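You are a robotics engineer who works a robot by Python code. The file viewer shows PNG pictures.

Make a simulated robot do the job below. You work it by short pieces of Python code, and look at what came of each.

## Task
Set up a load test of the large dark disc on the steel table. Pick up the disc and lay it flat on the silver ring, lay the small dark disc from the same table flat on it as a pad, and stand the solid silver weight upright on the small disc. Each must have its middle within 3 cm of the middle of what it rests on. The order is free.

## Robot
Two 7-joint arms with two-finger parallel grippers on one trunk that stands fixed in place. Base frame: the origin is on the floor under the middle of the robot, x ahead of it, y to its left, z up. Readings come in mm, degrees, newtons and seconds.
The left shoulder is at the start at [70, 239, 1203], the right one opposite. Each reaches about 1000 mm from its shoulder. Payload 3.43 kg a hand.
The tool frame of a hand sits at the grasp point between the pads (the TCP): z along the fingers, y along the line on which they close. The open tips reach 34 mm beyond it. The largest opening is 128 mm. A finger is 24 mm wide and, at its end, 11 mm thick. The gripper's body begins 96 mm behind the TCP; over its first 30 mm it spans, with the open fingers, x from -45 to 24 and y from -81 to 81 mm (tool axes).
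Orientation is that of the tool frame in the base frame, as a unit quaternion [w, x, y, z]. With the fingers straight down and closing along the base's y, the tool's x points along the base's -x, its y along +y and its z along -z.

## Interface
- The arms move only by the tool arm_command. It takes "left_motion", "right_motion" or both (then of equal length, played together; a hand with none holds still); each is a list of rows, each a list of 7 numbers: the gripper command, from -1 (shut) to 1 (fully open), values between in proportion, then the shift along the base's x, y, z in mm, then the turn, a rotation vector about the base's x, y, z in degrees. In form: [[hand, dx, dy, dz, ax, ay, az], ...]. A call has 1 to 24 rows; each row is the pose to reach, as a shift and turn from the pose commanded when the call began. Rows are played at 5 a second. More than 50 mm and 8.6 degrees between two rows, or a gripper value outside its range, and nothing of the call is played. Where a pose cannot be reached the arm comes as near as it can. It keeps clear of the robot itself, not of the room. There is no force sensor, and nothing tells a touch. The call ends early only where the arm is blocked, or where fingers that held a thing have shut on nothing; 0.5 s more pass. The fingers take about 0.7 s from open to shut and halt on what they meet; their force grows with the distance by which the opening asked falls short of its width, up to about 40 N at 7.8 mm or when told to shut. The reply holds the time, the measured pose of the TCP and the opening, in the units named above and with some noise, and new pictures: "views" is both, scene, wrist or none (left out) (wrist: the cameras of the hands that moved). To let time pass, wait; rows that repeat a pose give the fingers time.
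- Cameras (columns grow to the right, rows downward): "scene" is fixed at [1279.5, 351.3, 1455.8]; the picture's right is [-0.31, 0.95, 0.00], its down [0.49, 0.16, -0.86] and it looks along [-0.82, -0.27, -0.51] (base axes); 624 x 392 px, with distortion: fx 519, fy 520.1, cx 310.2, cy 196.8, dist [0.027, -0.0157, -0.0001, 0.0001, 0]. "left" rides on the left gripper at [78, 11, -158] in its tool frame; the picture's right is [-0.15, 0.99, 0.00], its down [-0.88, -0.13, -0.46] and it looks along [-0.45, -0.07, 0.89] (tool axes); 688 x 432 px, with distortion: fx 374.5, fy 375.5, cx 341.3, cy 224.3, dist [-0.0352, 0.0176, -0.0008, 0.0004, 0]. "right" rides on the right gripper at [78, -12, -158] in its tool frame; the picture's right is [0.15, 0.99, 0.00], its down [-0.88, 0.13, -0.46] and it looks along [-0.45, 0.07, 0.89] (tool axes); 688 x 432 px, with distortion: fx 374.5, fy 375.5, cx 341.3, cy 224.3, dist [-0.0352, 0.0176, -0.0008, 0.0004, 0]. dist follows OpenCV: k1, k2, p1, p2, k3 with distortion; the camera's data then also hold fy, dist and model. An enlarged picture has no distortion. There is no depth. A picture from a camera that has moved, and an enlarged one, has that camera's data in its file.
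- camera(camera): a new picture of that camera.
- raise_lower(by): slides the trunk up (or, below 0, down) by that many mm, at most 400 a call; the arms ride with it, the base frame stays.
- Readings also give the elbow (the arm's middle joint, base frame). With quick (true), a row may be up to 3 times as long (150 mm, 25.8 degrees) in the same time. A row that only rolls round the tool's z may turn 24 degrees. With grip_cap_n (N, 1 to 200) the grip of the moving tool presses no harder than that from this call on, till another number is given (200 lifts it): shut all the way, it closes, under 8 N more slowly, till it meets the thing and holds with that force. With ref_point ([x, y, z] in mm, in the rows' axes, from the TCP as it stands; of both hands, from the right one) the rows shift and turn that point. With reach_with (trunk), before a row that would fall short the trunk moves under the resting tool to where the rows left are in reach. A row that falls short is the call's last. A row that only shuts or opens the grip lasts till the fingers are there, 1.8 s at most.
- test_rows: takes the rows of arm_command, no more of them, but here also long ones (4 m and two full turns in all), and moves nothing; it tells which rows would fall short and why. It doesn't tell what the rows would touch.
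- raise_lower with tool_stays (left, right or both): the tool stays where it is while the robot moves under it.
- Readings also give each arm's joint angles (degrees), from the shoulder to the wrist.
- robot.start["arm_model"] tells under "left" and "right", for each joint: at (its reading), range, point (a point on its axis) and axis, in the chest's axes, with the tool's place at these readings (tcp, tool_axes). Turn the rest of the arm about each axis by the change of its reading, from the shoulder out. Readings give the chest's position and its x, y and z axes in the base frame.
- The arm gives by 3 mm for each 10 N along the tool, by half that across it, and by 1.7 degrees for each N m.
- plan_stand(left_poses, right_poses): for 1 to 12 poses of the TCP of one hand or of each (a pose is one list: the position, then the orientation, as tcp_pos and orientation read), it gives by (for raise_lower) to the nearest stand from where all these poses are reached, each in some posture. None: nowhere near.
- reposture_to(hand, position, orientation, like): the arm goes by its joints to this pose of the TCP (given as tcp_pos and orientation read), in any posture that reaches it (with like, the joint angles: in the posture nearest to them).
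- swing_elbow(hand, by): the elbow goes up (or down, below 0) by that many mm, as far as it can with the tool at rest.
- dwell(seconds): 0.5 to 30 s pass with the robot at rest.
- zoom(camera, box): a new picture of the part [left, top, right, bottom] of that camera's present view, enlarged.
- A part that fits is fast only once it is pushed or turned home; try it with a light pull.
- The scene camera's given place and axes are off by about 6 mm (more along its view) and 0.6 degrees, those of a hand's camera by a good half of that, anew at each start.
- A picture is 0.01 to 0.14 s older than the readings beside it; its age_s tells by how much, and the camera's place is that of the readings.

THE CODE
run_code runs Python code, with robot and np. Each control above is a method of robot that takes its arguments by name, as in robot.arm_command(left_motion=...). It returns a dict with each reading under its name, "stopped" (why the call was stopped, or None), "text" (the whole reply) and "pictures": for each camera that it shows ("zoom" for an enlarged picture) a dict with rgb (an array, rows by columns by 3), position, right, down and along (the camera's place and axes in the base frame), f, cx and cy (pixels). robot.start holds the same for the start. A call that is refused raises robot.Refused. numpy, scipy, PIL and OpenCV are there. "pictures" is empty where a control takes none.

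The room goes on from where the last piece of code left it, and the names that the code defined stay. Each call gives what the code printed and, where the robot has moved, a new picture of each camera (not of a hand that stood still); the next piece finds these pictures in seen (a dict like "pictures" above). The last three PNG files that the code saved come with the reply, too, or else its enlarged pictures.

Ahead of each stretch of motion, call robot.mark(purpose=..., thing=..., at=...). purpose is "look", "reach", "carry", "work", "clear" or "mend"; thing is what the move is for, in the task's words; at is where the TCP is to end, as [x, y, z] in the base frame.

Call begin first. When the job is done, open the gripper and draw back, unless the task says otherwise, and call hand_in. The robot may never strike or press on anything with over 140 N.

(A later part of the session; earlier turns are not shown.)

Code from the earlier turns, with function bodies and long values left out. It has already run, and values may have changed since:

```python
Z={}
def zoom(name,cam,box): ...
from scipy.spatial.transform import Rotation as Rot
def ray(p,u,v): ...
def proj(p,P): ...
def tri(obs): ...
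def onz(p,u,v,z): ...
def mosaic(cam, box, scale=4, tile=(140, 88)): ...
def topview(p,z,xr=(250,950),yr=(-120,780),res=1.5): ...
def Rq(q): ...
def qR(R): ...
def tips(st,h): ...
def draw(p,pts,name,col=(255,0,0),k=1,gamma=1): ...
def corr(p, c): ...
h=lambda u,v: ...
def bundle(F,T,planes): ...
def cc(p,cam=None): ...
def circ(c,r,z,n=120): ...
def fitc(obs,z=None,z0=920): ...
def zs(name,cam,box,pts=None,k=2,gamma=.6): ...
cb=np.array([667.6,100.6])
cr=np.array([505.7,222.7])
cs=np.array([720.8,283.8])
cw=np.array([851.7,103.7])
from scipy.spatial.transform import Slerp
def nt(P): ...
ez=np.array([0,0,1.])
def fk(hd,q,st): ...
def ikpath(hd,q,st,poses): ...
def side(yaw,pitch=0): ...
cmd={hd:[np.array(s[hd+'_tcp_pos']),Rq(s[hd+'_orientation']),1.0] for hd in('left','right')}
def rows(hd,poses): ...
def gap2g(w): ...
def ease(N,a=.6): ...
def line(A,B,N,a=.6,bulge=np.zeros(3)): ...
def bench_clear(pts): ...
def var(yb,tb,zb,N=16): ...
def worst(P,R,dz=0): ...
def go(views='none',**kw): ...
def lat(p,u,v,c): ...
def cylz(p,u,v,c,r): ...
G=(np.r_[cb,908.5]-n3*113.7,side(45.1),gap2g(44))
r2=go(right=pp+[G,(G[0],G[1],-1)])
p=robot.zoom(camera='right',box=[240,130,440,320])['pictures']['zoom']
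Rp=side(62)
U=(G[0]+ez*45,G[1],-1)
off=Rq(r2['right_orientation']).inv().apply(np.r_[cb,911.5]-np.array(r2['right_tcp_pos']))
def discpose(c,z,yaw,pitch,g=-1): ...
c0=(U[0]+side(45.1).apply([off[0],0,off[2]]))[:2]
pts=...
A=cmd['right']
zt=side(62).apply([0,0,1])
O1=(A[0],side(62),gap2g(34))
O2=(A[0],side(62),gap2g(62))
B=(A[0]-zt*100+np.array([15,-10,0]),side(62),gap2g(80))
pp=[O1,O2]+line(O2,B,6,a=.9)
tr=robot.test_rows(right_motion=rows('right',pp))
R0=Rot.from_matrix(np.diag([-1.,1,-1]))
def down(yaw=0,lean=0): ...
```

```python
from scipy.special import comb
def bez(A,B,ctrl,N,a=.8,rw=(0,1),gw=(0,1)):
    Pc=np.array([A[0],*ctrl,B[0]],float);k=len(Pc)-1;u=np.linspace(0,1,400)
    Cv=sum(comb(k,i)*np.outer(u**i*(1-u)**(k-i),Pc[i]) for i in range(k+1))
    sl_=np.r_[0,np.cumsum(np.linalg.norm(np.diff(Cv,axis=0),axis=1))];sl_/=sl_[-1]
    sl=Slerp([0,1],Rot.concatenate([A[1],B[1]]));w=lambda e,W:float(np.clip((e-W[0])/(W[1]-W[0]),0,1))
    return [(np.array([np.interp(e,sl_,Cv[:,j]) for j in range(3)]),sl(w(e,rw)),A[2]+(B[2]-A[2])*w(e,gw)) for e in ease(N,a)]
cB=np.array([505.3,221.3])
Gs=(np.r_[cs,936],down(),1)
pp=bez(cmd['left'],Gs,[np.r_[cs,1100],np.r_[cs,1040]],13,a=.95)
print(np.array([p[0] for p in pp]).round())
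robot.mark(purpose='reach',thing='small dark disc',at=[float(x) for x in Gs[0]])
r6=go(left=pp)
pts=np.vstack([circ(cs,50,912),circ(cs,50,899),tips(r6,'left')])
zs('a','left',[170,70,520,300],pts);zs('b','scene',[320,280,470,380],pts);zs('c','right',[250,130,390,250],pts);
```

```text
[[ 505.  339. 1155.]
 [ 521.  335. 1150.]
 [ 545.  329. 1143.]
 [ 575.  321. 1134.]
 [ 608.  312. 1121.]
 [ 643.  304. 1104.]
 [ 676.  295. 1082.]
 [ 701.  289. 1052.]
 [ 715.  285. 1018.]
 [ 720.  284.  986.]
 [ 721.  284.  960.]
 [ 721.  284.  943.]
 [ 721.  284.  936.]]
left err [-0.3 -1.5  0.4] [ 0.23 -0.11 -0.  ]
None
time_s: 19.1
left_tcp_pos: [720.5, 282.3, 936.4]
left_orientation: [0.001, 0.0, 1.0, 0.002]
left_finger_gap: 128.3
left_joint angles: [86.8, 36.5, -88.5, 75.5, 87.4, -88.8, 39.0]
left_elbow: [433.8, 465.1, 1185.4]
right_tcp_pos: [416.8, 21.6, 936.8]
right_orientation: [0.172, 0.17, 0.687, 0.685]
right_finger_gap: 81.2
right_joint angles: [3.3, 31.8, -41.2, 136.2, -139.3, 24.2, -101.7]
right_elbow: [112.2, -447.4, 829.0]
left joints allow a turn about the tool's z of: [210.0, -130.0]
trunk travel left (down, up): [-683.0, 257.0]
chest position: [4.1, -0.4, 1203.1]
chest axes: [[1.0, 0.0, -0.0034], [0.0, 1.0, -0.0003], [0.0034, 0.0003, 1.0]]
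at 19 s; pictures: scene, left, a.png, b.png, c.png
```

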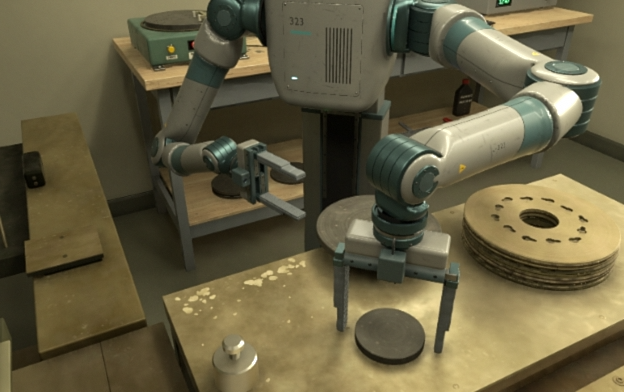

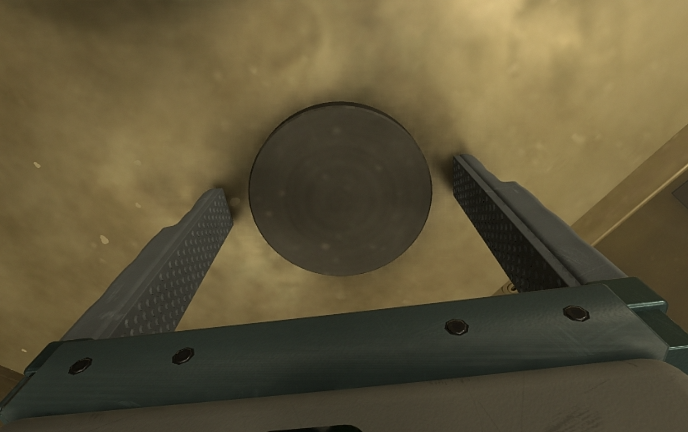

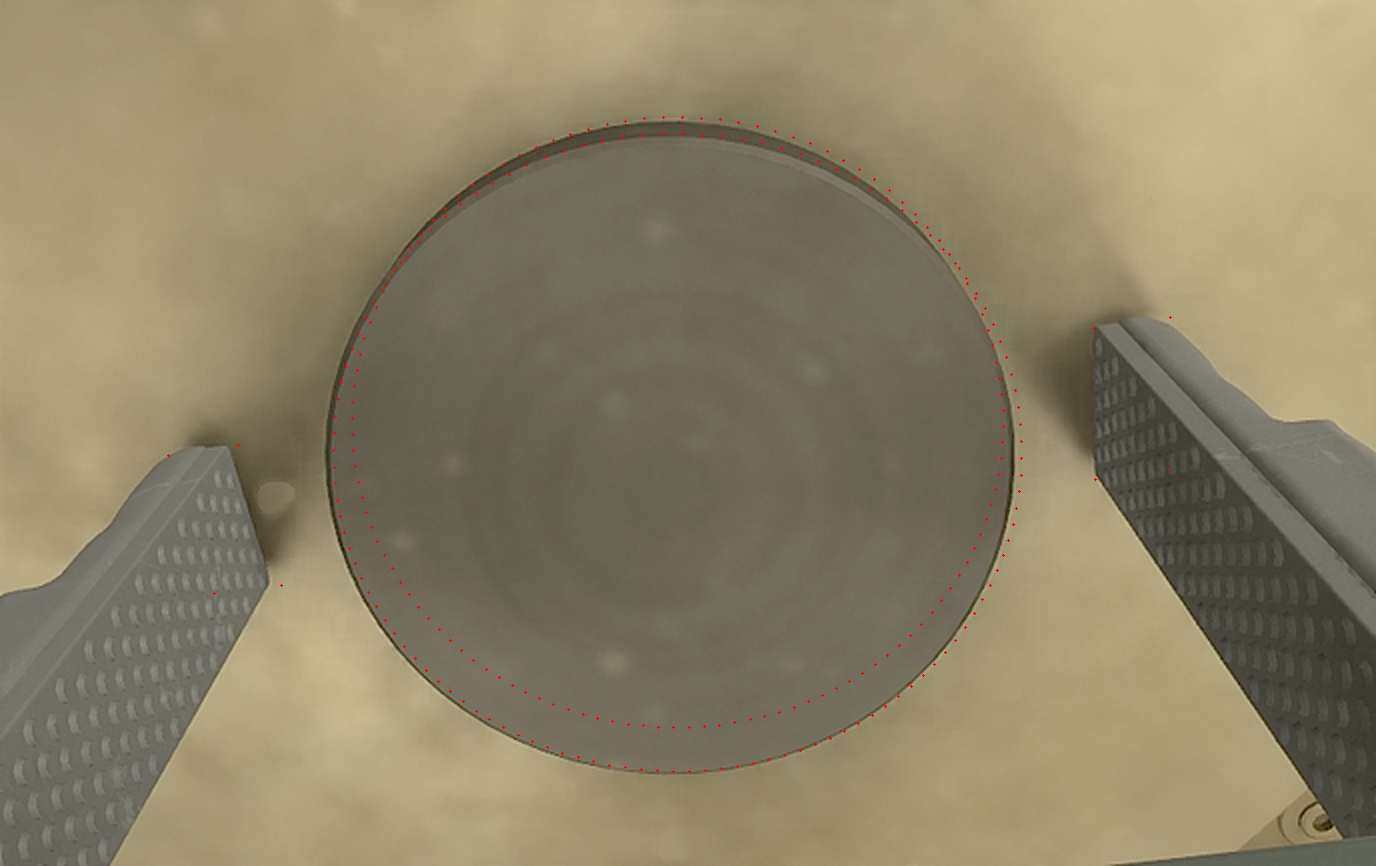

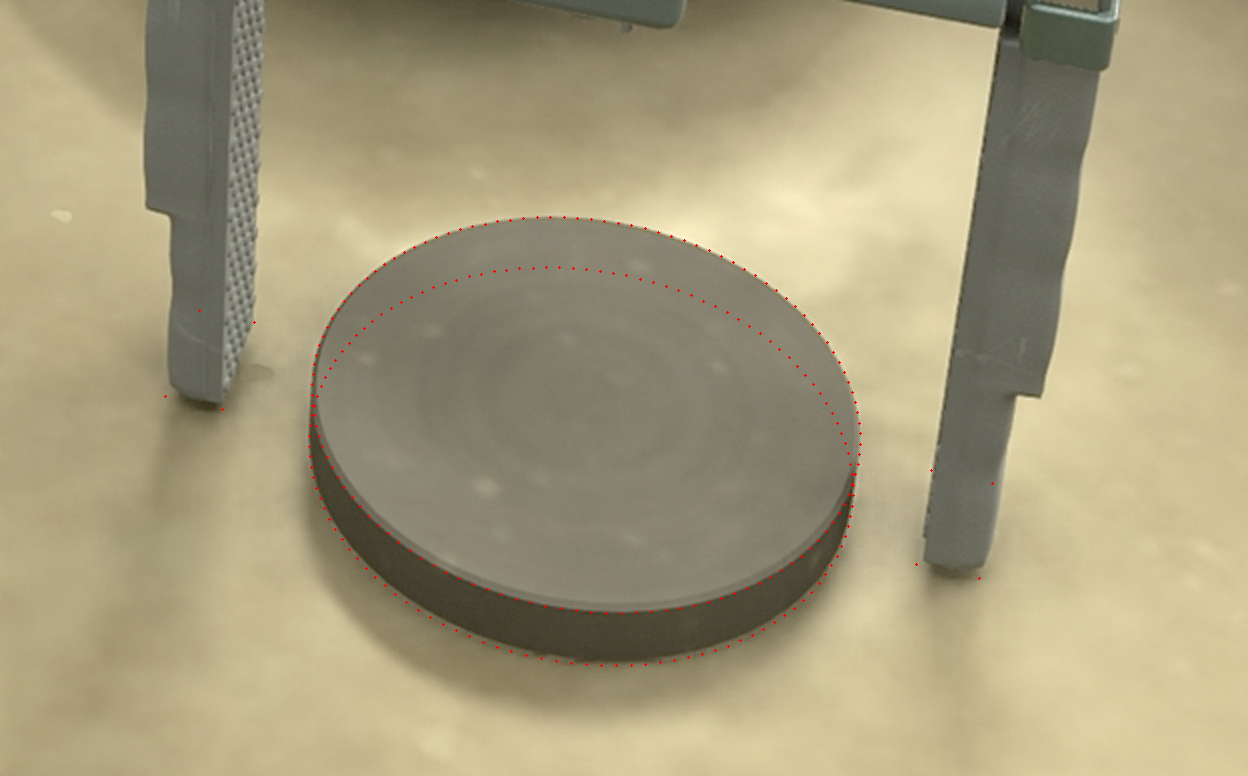

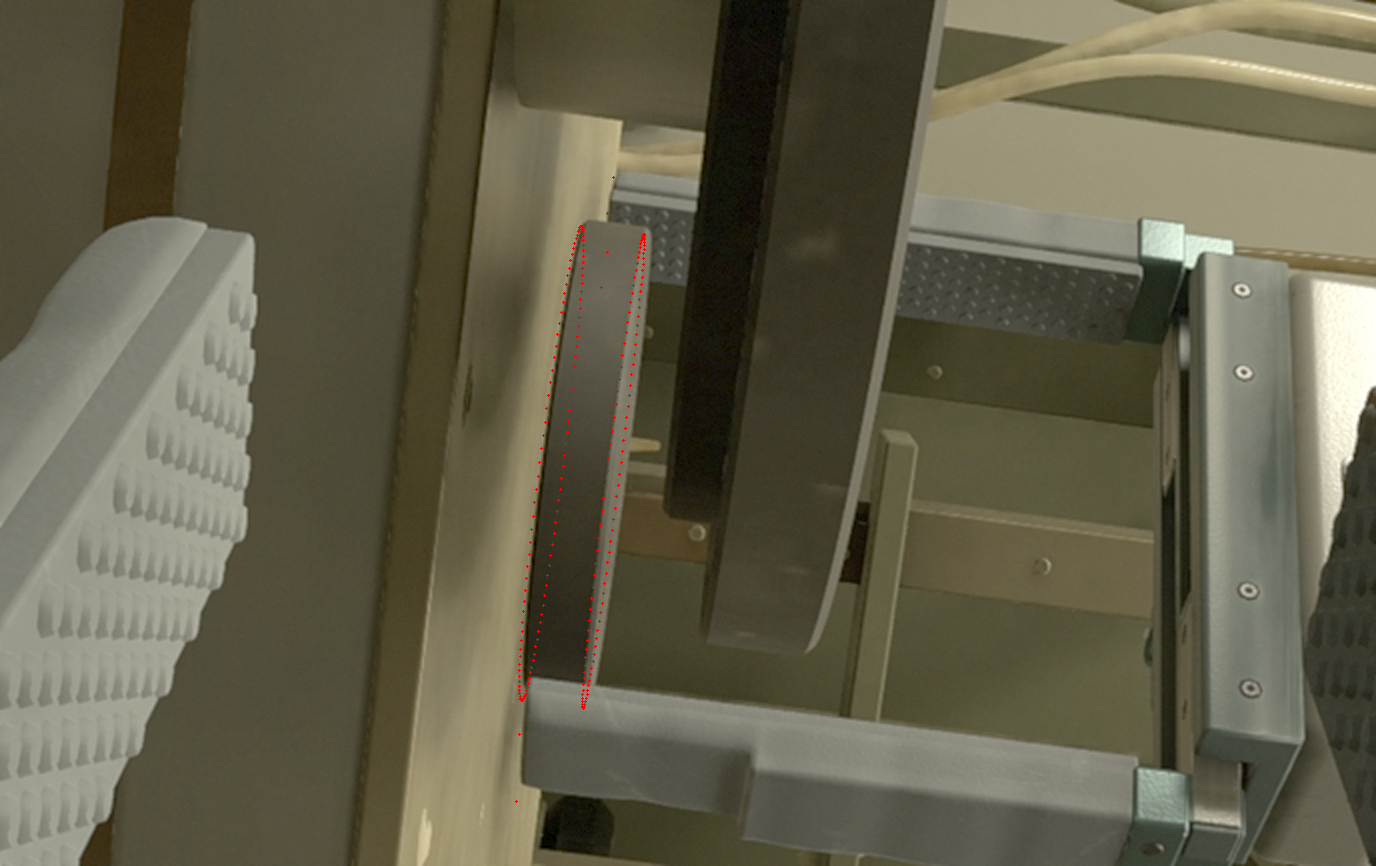

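```python
r7=go(left=[(Gs[0],Gs[1],-1)])
if 94<r7['left_finger_gap']<103:
    Ps=(np.r_[cB+[0,.7],983.7],down(),-1)
    pp=bez(cmd['left'],Ps,[np.r_[cs,1000],np.r_[cs,1050],np.r_[cB,1040],np.r_[cB,1020]],17,a=.97)
    print(np.array([[*p[0],np.linalg.norm(p[0][:2]-cB)] for p in pp]).round())
    robot.mark(purpose='carry',thing='small dark disc',at=[float(x) for x in Ps[0]])
    r8=go(left=pp)
    pts=np.vstack([circ(cB,50,960),circ(cB,110,946)])
    zs('b','scene',[295,180,465,285],pts);zs('c','right',[290,20,440,170]);
```

```text
left err [-0.7 -1.8  0.5] [ 0.11 -0.11  0.  ]
None
time_s: 20.0
left_tcp_pos: [720.1, 282.0, 936.5]
left_orientation: [0.001, 0.0, 1.0, 0.001]
left_finger_gap: 98.5
left_joint angles: [86.7, 36.5, -88.4, 75.5, 87.5, -88.9, 39.0]
left_elbow: [433.7, 467.6, 1181.6]
right_tcp_pos: [416.6, 21.6, 936.8]
right_orientation: [0.172, 0.17, 0.687, 0.685]
right_finger_gap: 81.2
right_joint angles: [3.3, 31.8, -41.2, 136.2, -139.3, 24.2, -101.7]
right_elbow: [112.2, -447.4, 829.0]
left joints allow a turn about the tool's z of: [210.0, -130.0]
trunk travel left (down, up): [-683.0, 257.0]
chest position: [4.0, -0.4, 1203.1]
chest axes: [[1.0, 0.0, -0.0033], [0.0, 1.0, -0.0003], [0.0033, 0.0003, 1.0]]
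[[ 721.  284.  939.  224.]
 [ 721.  284.  948.  224.]
 [ 720.  283.  962.  223.]
 [ 715.  282.  979.  219.]
 [ 705.  279.  996.  208.]
 [ 687.  274. 1010.  189.]
 [ 665.  268. 1019.  166.]
 [ 640.  261. 1025.  141.]
 [ 615.  253. 1029.  114.]
 [ 590.  246. 1029.   88.]
 [ 566.  239. 1028.   63.]
 [ 544.  233. 1024.   41.]
 [ 525.  227. 1018.   21.]
 [ 512.  223. 1008.    7.]
 [ 506.  222.  996.    1.]
 [ 505.  222.  987.    1.]
 [ 505.  222.  984.    1.]]
left err [-2.1 -0.4 -0.5] [0.11 0.   0.11]
None
time_s: 23.8
left_tcp_pos: [503.2, 221.6, 983.2]
left_orientation: [0.0, -0.001, 1.0, 0.001]
left_finger_gap: 98.5
left_joint angles: [90.6, 48.1, -87.2, 122.8, 92.0, -92.5, 74.8]
left_elbow: [381.6, 534.7, 1207.0]
right_tcp_pos: [416.8, 21.8, 936.8]
right_orientation: [0.172, 0.169, 0.688, 0.685]
right_finger_gap: 81.2
right_joint angles: [3.4, 31.7, -41.1, 136.2, -139.3, 24.4, -101.6]
right_elbow: [115.2, -448.6, 830.9]
left joints allow a turn about the tool's z of: [240.0, -90.0]
trunk travel left (down, up): [-683.0, 257.0]
chest position: [3.0, 0.7, 1202.9]
chest axes: [[1.0, 0.0, -0.003], [0.0, 1.0, -0.0005], [0.003, 0.0005, 1.0]]
at 24 s; pictures: scene, left, b.png, c.png
```

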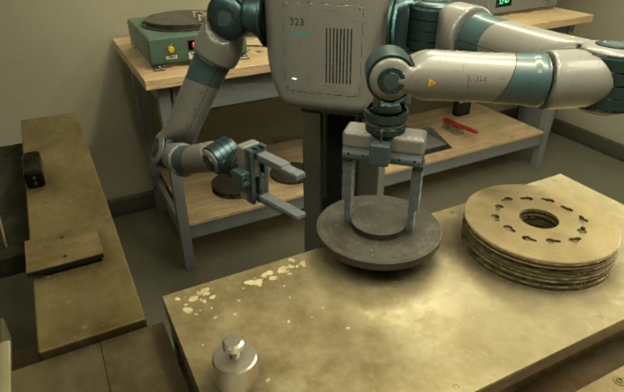

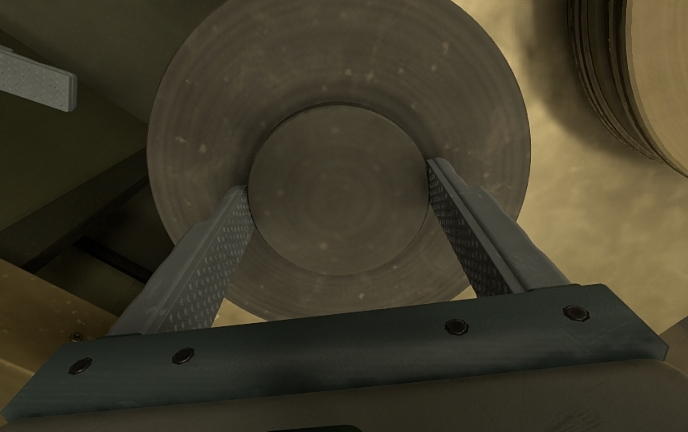

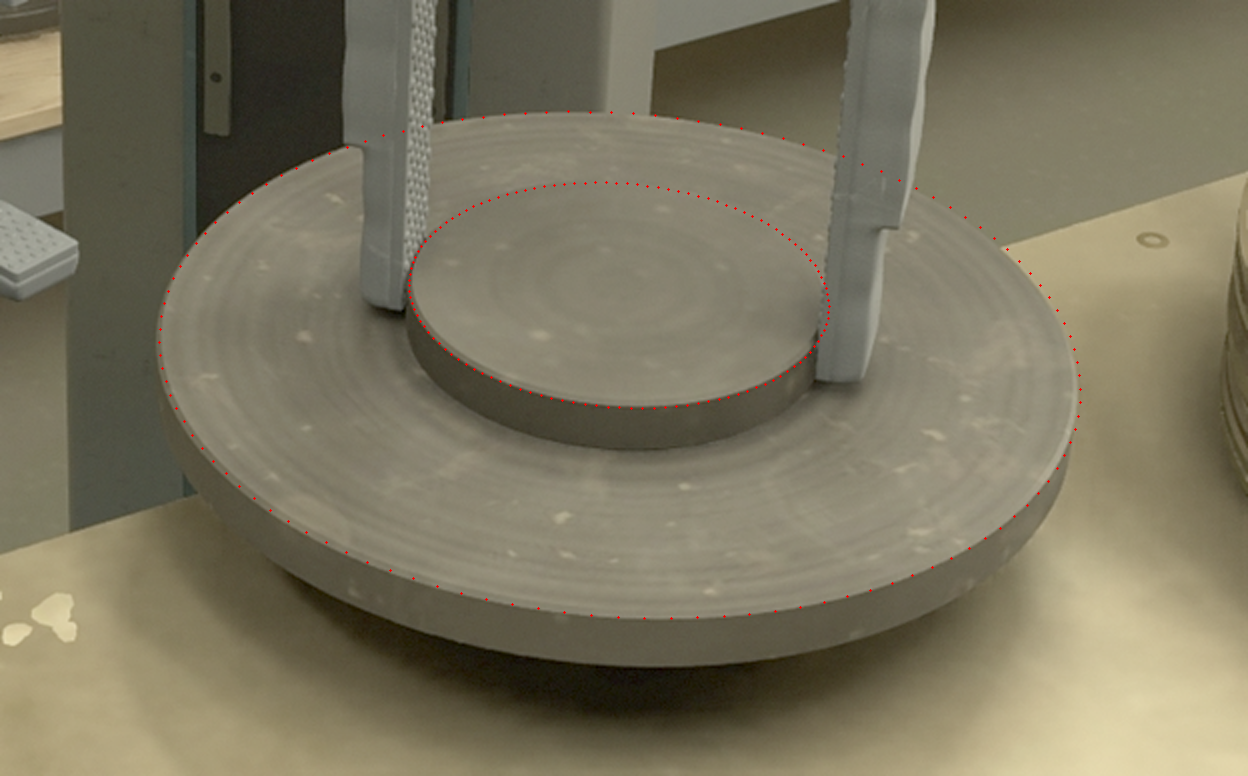

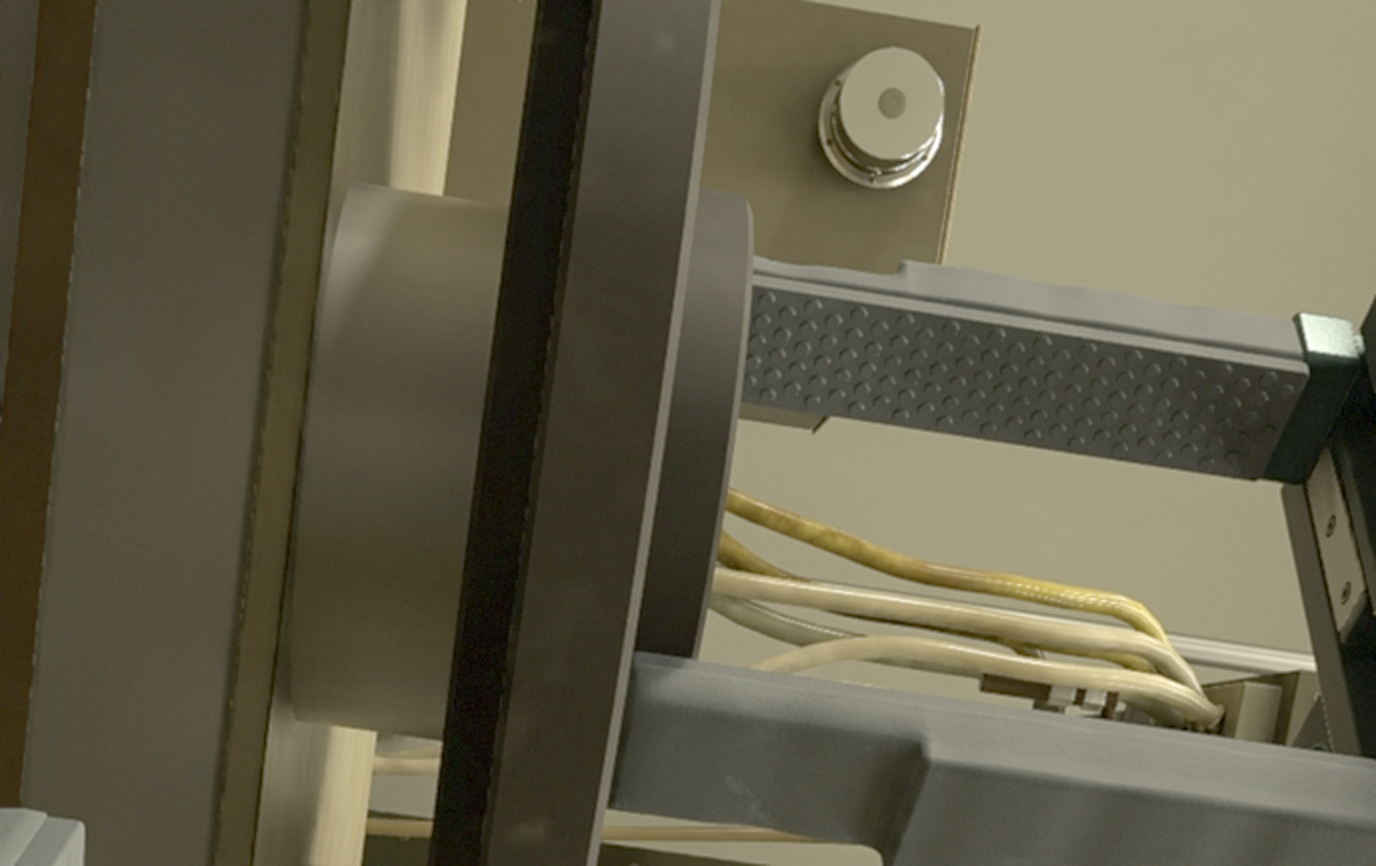

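```python
A=cmd['left'];O=(A[0],A[1],gap2g(118));B=(A[0]+ez*28,A[1],gap2g(118))
robot.mark(purpose='clear',thing='small dark disc',at=[float(x) for x in B[0]])
r9=go(left=[O]+line(O,B,3,a=.5))
Rw=down(-10,20);dw=np.array([np.cos(np.radians(-10)),np.sin(np.radians(-10))])
Gw=(np.r_[cw-6.5*dw+[0,1.2],944],Rw,gap2g(92))
pp=bez(cmd['left'],Gw,[np.array([580,196,1060.]),Gw[0]+[-30,5,135],Gw[0]+[-15,3,70]],15,a=.92,rw=(0,.8),gw=(.1,.7))
print(np.array([p[0] for p in pp]).round())
tr=robot.test_rows(left_motion=rows('left',pp));print(tr['text'])
if 'every row' in tr['text'] and r9['stopped'] is None:
    robot.mark(purpose='reach',thing='solid silver weight',at=[float(x) for x in Gw[0]])
    r10=go(left=pp)
    pts=np.vstack([circ(cw,29,937),circ(cw,29,899),tips(r10,'left')])
    zs('a','left',[170,70,520,300],pts);zs('b','scene',[165,290,315,392],pts);
```

```text
left err [-2.  -0.3  1.5] [-0.11  0.11  0.  ]
None
time_s: 25.6
left_tcp_pos: [503.3, 221.7, 1013.2]
left_orientation: [-0.001, 0.0, 1.0, -0.001]
left_finger_gap: 117.8
left_joint angles: [93.0, 48.0, -85.5, 122.4, 95.2, -94.5, 74.7]
left_elbow: [381.5, 536.1, 1221.7]
right_tcp_pos: [416.8, 21.7, 936.7]
right_orientation: [0.172, 0.169, 0.688, 0.685]
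right_finger_gap: 81.2
right_joint angles: [3.4, 31.7, -41.1, 136.2, -139.3, 24.4, -101.6]
right_elbow: [115.2, -448.6, 830.9]
left joints allow a turn about the tool's z of: [240.0, -100.0]
trunk travel left (down, up): [-683.0, 257.0]
chest position: [2.8, 0.6, 1202.9]
chest axes: [[1.0, 0.0, -0.0029], [0.0, 1.0, -0.0004], [0.0029, 0.0004, 1.0]]
[[ 511.  220. 1015.]
 [ 525.  215. 1022.]
 [ 546.  208. 1030.]
 [ 573.  198. 1038.]
 [ 605.  187. 1044.]
 [ 640.  174. 1049.]
 [ 678.  161. 1051.]
 [ 716.  148. 1049.]
 [ 754.  135. 1043.]
 [ 788.  123. 1031.]
 [ 815.  114. 1012.]
 [ 832.  109.  988.]
 [ 840.  107.  967.]
 [ 844.  106.  951.]
 [ 845.  106.  944.]]
every row is in reach
left err [-0.3 -1.9  0.9] [ 0.21 -0.13  0.14]
None
time_s: 29.0
left_tcp_pos: [845.0, 104.1, 944.9]
left_orientation: [0.174, 0.085, 0.981, -0.013]
left_finger_gap: 91.7
left_joint angles: [86.2, 15.6, -87.2, 58.5, 74.5, -72.7, 34.6]
left_elbow: [490.6, 323.1, 1175.5]
right_tcp_pos: [418.3, 20.3, 936.4]
right_orientation: [0.172, 0.169, 0.688, 0.685]
right_finger_gap: 81.2
right_joint angles: [3.3, 31.6, -41.0, 136.5, -139.5, 24.7, -101.4]
right_elbow: [116.0, -445.6, 827.3]
left joints allow a turn about the tool's z of: [200.0, -140.0]
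trunk travel left (down, up): [-683.0, 257.0]
chest position: [4.4, -1.6, 1199.7]
chest axes: [[1.0, 0.0, -0.0037], [0.0, 1.0, 0.0003], [0.0037, -0.0003, 1.0]]
at 29 s; pictures: scene, left, a.png, b.png
```

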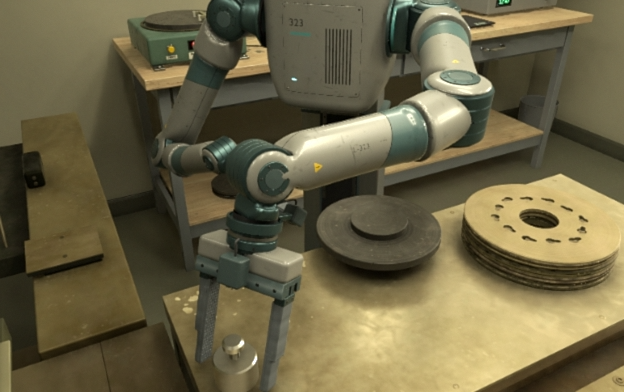

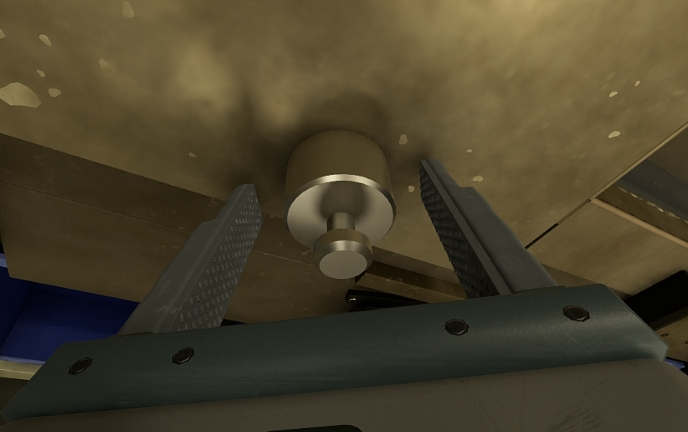

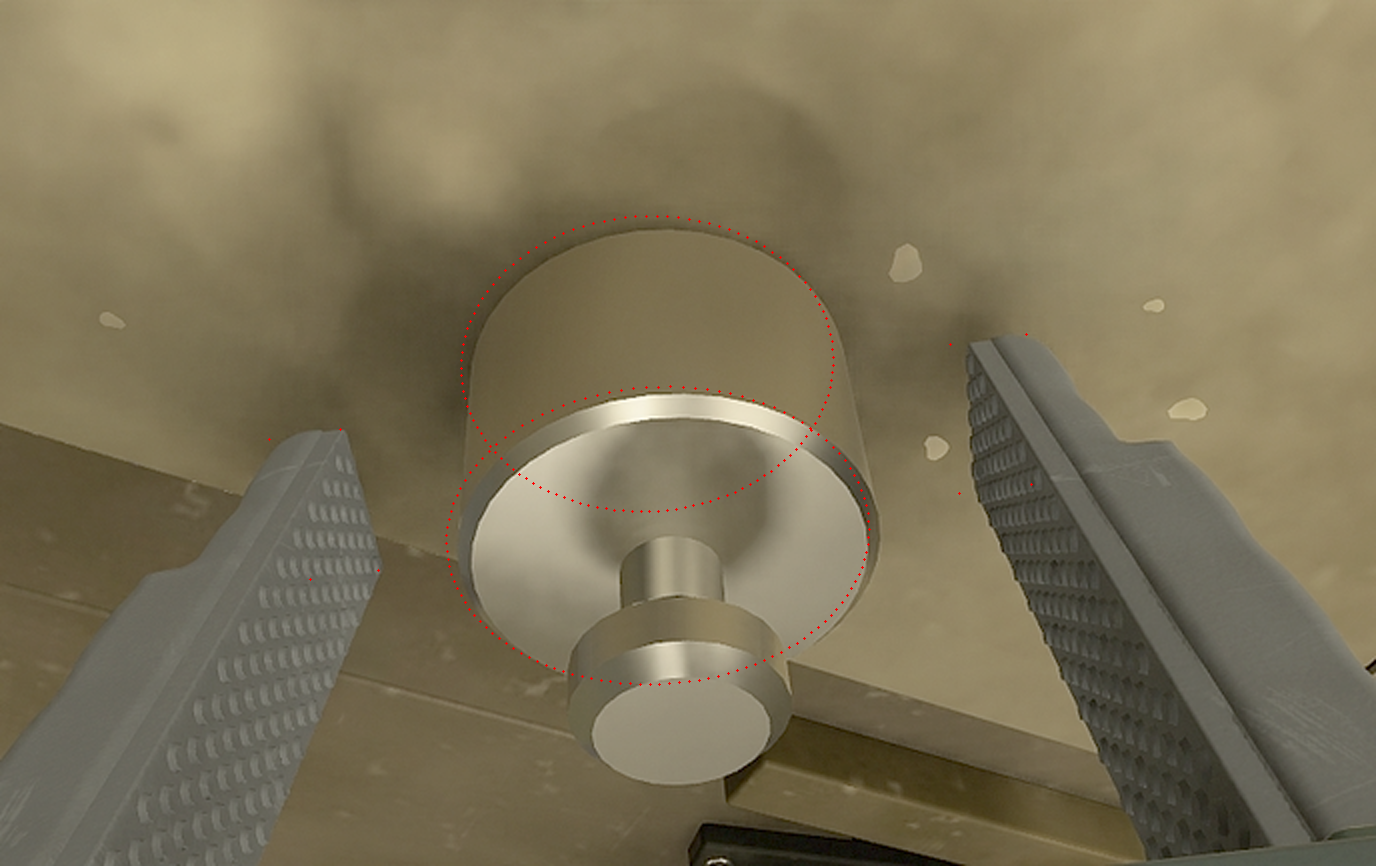

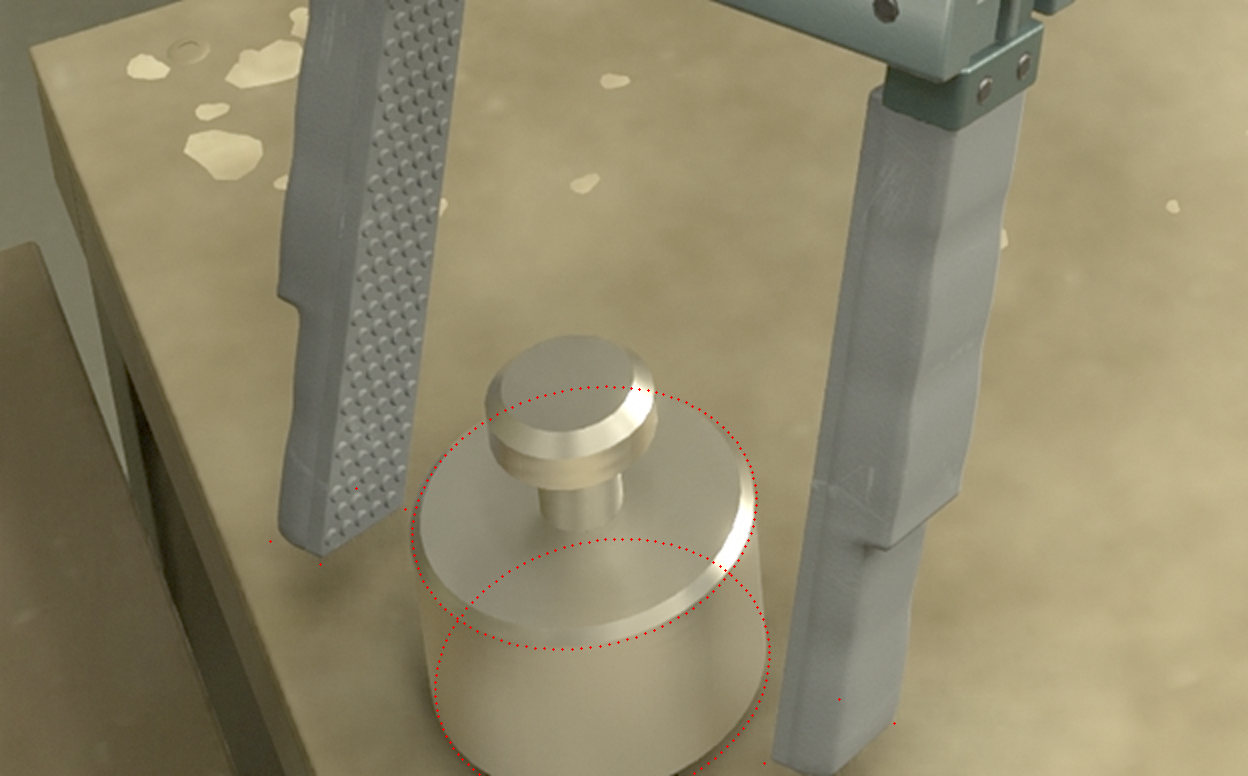

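```python
r11=go(left=[(Gw[0],Gw[1],-1)])
if 53<r11['left_finger_gap']<61:
    cS2=np.array([504.3,221.8])
    Pw=(np.r_[cS2-6.8*dw+[1.3,0],1007.3],Rw,-1)
    pp=bez(cmd['left'],Pw,[Gw[0]+ez*70,Gw[0]+[-40,14,130],Pw[0]+[20,-7,65],Pw[0]+ez*48],21,a=1.)
    print(np.array([[*p[0],np.linalg.norm(p[0][:2]-Pw[0][:2])] for p in pp]).round())
    tr=robot.test_rows(left_motion=rows('left',pp));print(tr['text'])
    if 'every row' in tr['text']:
        robot.mark(purpose='carry',thing='solid silver weight',at=[float(x) for x in Pw[0]])
        r12=go(left=pp)
        pts=np.vstack([circ(cS2,29,961),circ(cS2,29,999),circ(cB,110,946)])
        zs('b','scene',[295,170,465,285],pts);zs('c','right',[290,20,440,170]);
```

```text
left err [-0.8 -1.8  0.8] [ 0.21 -0.13  0.14]
None
time_s: 30.0
left_tcp_pos: [844.5, 104.2, 944.8]
left_orientation: [0.174, 0.085, 0.981, -0.013]
left_finger_gap: 57.5
left_joint angles: [86.2, 15.5, -87.2, 58.5, 74.4, -72.8, 34.6]
left_elbow: [489.9, 322.2, 1173.8]
right_tcp_pos: [418.2, 20.5, 936.4]
right_orientation: [0.171, 0.17, 0.687, 0.686]
right_finger_gap: 81.2
right_joint angles: [3.4, 31.6, -41.0, 136.5, -139.4, 24.7, -101.4]
right_elbow: [116.4, -445.2, 827.6]
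left joints allow a turn about the tool's z of: [200.0, -140.0]
trunk travel left (down, up): [-683.0, 257.0]
chest position: [4.0, -1.4, 1199.7]
chest axes: [[1.0, 0.0002, -0.0034], [-0.0002, 1.0, 0.0002], [0.0034, -0.0002, 1.0]]
[[ 845.  106.  947.  366.]
 [ 845.  106.  955.  365.]
 [ 843.  107.  968.  363.]
 [ 836.  109.  984.  356.]
 [ 824.  113. 1001.  343.]
 [ 806.  120. 1016.  324.]
 [ 783.  127. 1028.  300.]
 [ 757.  136. 1038.  272.]
 [ 729.  145. 1045.  243.]
 [ 700.  155. 1051.  212.]
 [ 670.  165. 1055.  181.]
 [ 640.  175. 1057.  149.]
 [ 612.  185. 1057.  119.]
 [ 584.  194. 1057.   90.]
 [ 559.  203. 1054.   63.]
 [ 536.  210. 1049.   39.]
 [ 517.  217. 1042.   19.]
 [ 504.  221. 1031.    6.]
 [ 500.  223. 1019.    1.]
 [ 499.  223. 1010.    0.]
 [ 499.  223. 1007.    0.]]
every row is in reach
left err [-3.8 -0.5  1.7] [ 0.03  0.11 -0.02]
None
time_s: 34.7
left_tcp_pos: [495.1, 222.5, 1009.0]
left_orientation: [0.172, 0.086, 0.981, -0.015]
left_finger_gap: 57.5
left_joint angles: [91.4, 53.8, -85.9, 138.2, 75.1, -87.7, 74.4]
left_elbow: [346.9, 565.6, 1210.3]
right_tcp_pos: [418.9, 21.6, 937.3]
right_orientation: [0.171, 0.17, 0.687, 0.686]
right_finger_gap: 81.2
right_joint angles: [3.4, 31.8, -41.2, 136.1, -139.3, 24.2, -101.7]
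right_elbow: [117.9, -446.0, 830.1]
left joints allow a turn about the tool's z of: [250.0, -100.0]
trunk travel left (down, up): [-683.0, 257.0]
chest position: [4.3, 0.7, 1204.3]
chest axes: [[1.0, 0.0, -0.0033], [0.0, 1.0, -0.0008], [0.0033, 0.0008, 1.0]]
at 35 s; pictures: scene, left, b.png, c.png
```

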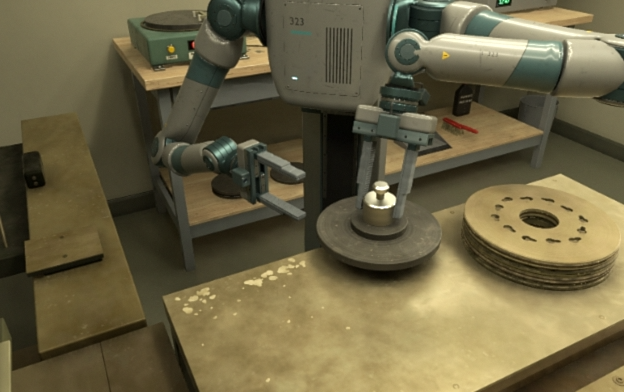

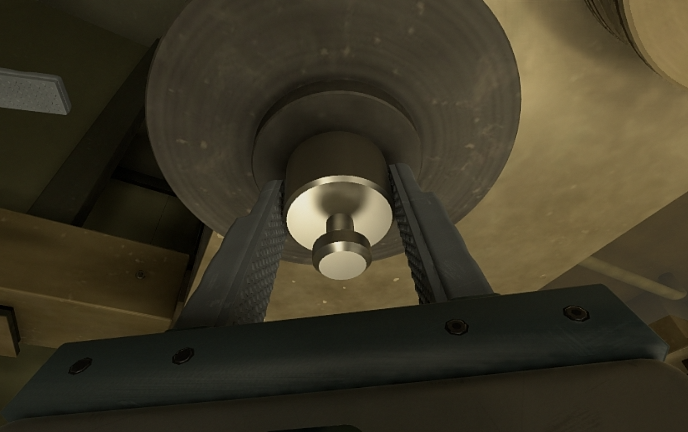

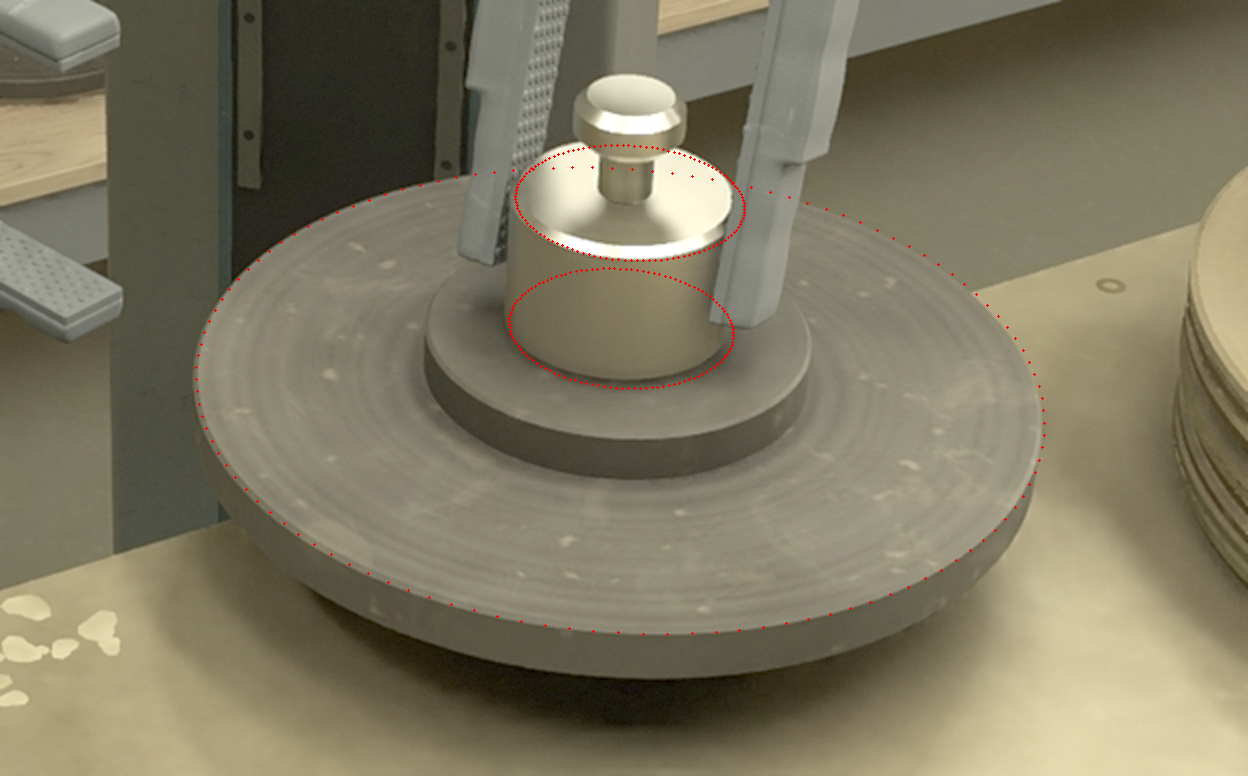

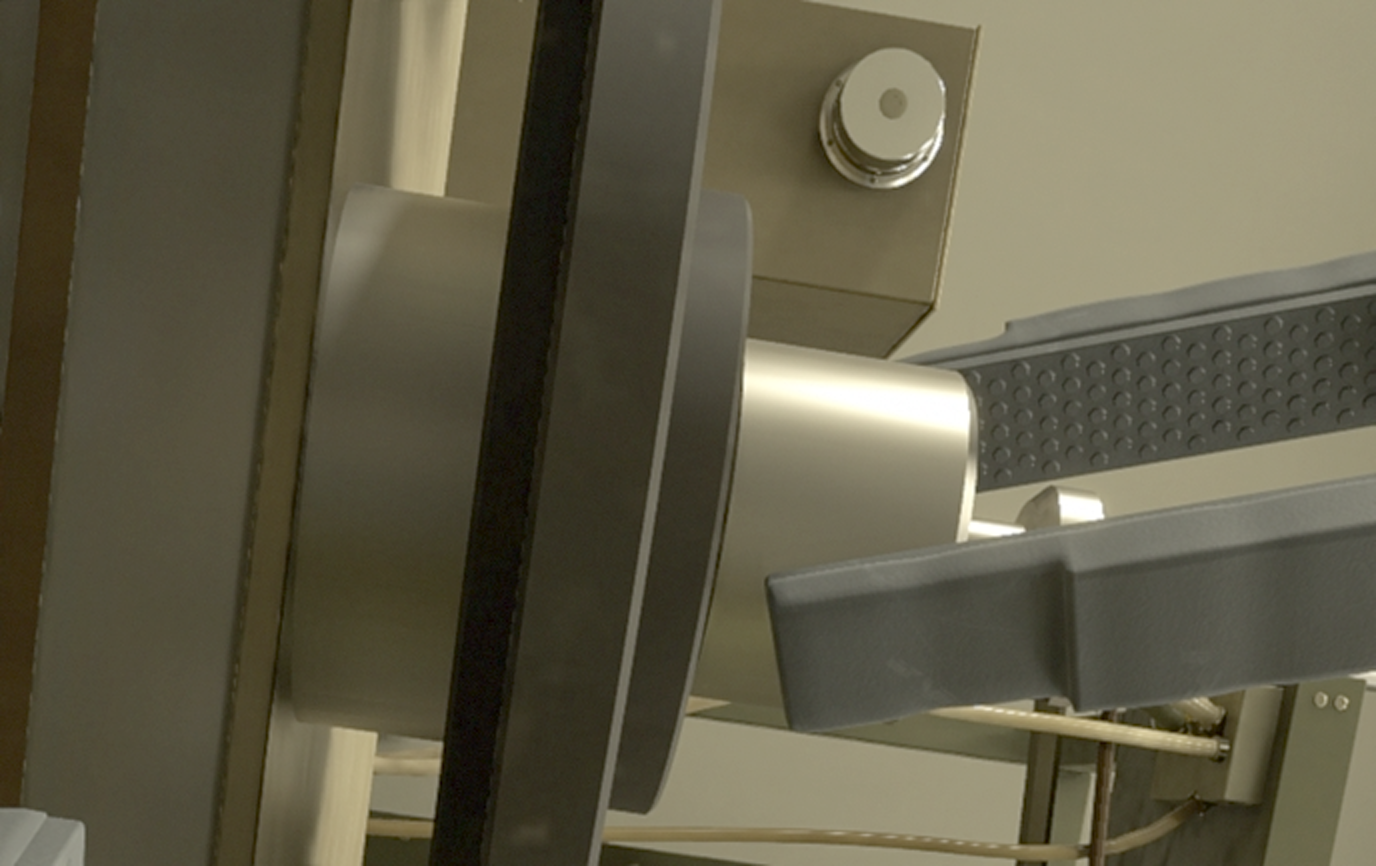

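```python
A=cmd['left'];D=(A[0]+[1.5,0,-3.2],A[1],-1)
r13=go(left=line(A,D,2,a=0))
O=(D[0],D[1],gap2g(100));B=(D[0]+[5,15,125],down(-5,8),1.)
pp=[O]+bez(O,B,[D[0]+ez*90],7,a=.9,rw=(.25,1))
tr=robot.test_rows(left_motion=rows('left',pp));print(tr['text'])
if 'every row' in tr['text'] and r13['left_tcp_pos'][2]<1008:
    robot.mark(purpose='clear',thing='solid silver weight',at=[float(x) for x in B[0]])
    r14=go(left=pp)
    pts=np.vstack([circ(cS2,29,961),circ(cS2,29,999),circ(cS2,50,960),circ(cB,110,946)])
    zs('a','left',[200,40,500,280],pts);zs('b','scene',[295,170,465,285],pts);zs('c','right',[270,20,440,190],np.vstack([circ(cr,43,899)]));
```

```text
left err [-1.5 -1.8  3.6] [ 0.33 -0.14  0.16]
None
time_s: 35.4
left_tcp_pos: [498.9, 221.2, 1007.7]
left_orientation: [0.174, 0.085, 0.981, -0.012]
left_finger_gap: 57.5
left_joint angles: [91.2, 53.8, -85.9, 137.9, 74.7, -87.5, 74.2]
left_elbow: [349.5, 565.5, 1209.8]
right_tcp_pos: [418.6, 21.5, 937.5]
right_orientation: [0.172, 0.169, 0.687, 0.685]
right_finger_gap: 81.2
right_joint angles: [3.4, 31.8, -41.2, 136.1, -139.3, 24.2, -101.7]
right_elbow: [117.9, -446.0, 830.1]
left joints allow a turn about the tool's z of: [250.0, -100.0]
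trunk travel left (down, up): [-683.0, 257.0]
chest position: [4.0, 0.6, 1204.4]
chest axes: [[1.0, 0.0, -0.003], [0.0, 1.0, -0.0007], [0.003, 0.0007, 1.0]]
every row is in reach
left err [-1.6 -0.4  0.7] [-0.12  0.09  0.17]
None
time_s: 37.7
left_tcp_pos: [503.8, 237.6, 1129.8]
left_orientation: [0.069, 0.042, 0.997, -0.004]
left_finger_gap: 126.4
left_joint angles: [105.2, 50.4, -80.6, 123.0, 102.2, -99.3, 69.2]
left_elbow: [355.4, 551.6, 1285.2]
right_tcp_pos: [418.6, 21.3, 937.4]
right_orientation: [0.172, 0.169, 0.687, 0.685]
right_finger_gap: 81.2
right_joint angles: [3.4, 31.7, -41.0, 136.3, -139.3, 24.5, -101.5]
right_elbow: [116.6, -447.6, 827.4]
left joints allow a turn about the tool's z of: [240.0, -100.0]
trunk travel left (down, up): [-683.0, 257.0]
chest position: [4.0, 1.8, 1200.7]
chest axes: [[1.0, 0.0, -0.0028], [0.0, 1.0, -0.0005], [0.0028, 0.0005, 1.0]]
at 38 s; pictures: scene, left, a.png, b.png, c.png
```

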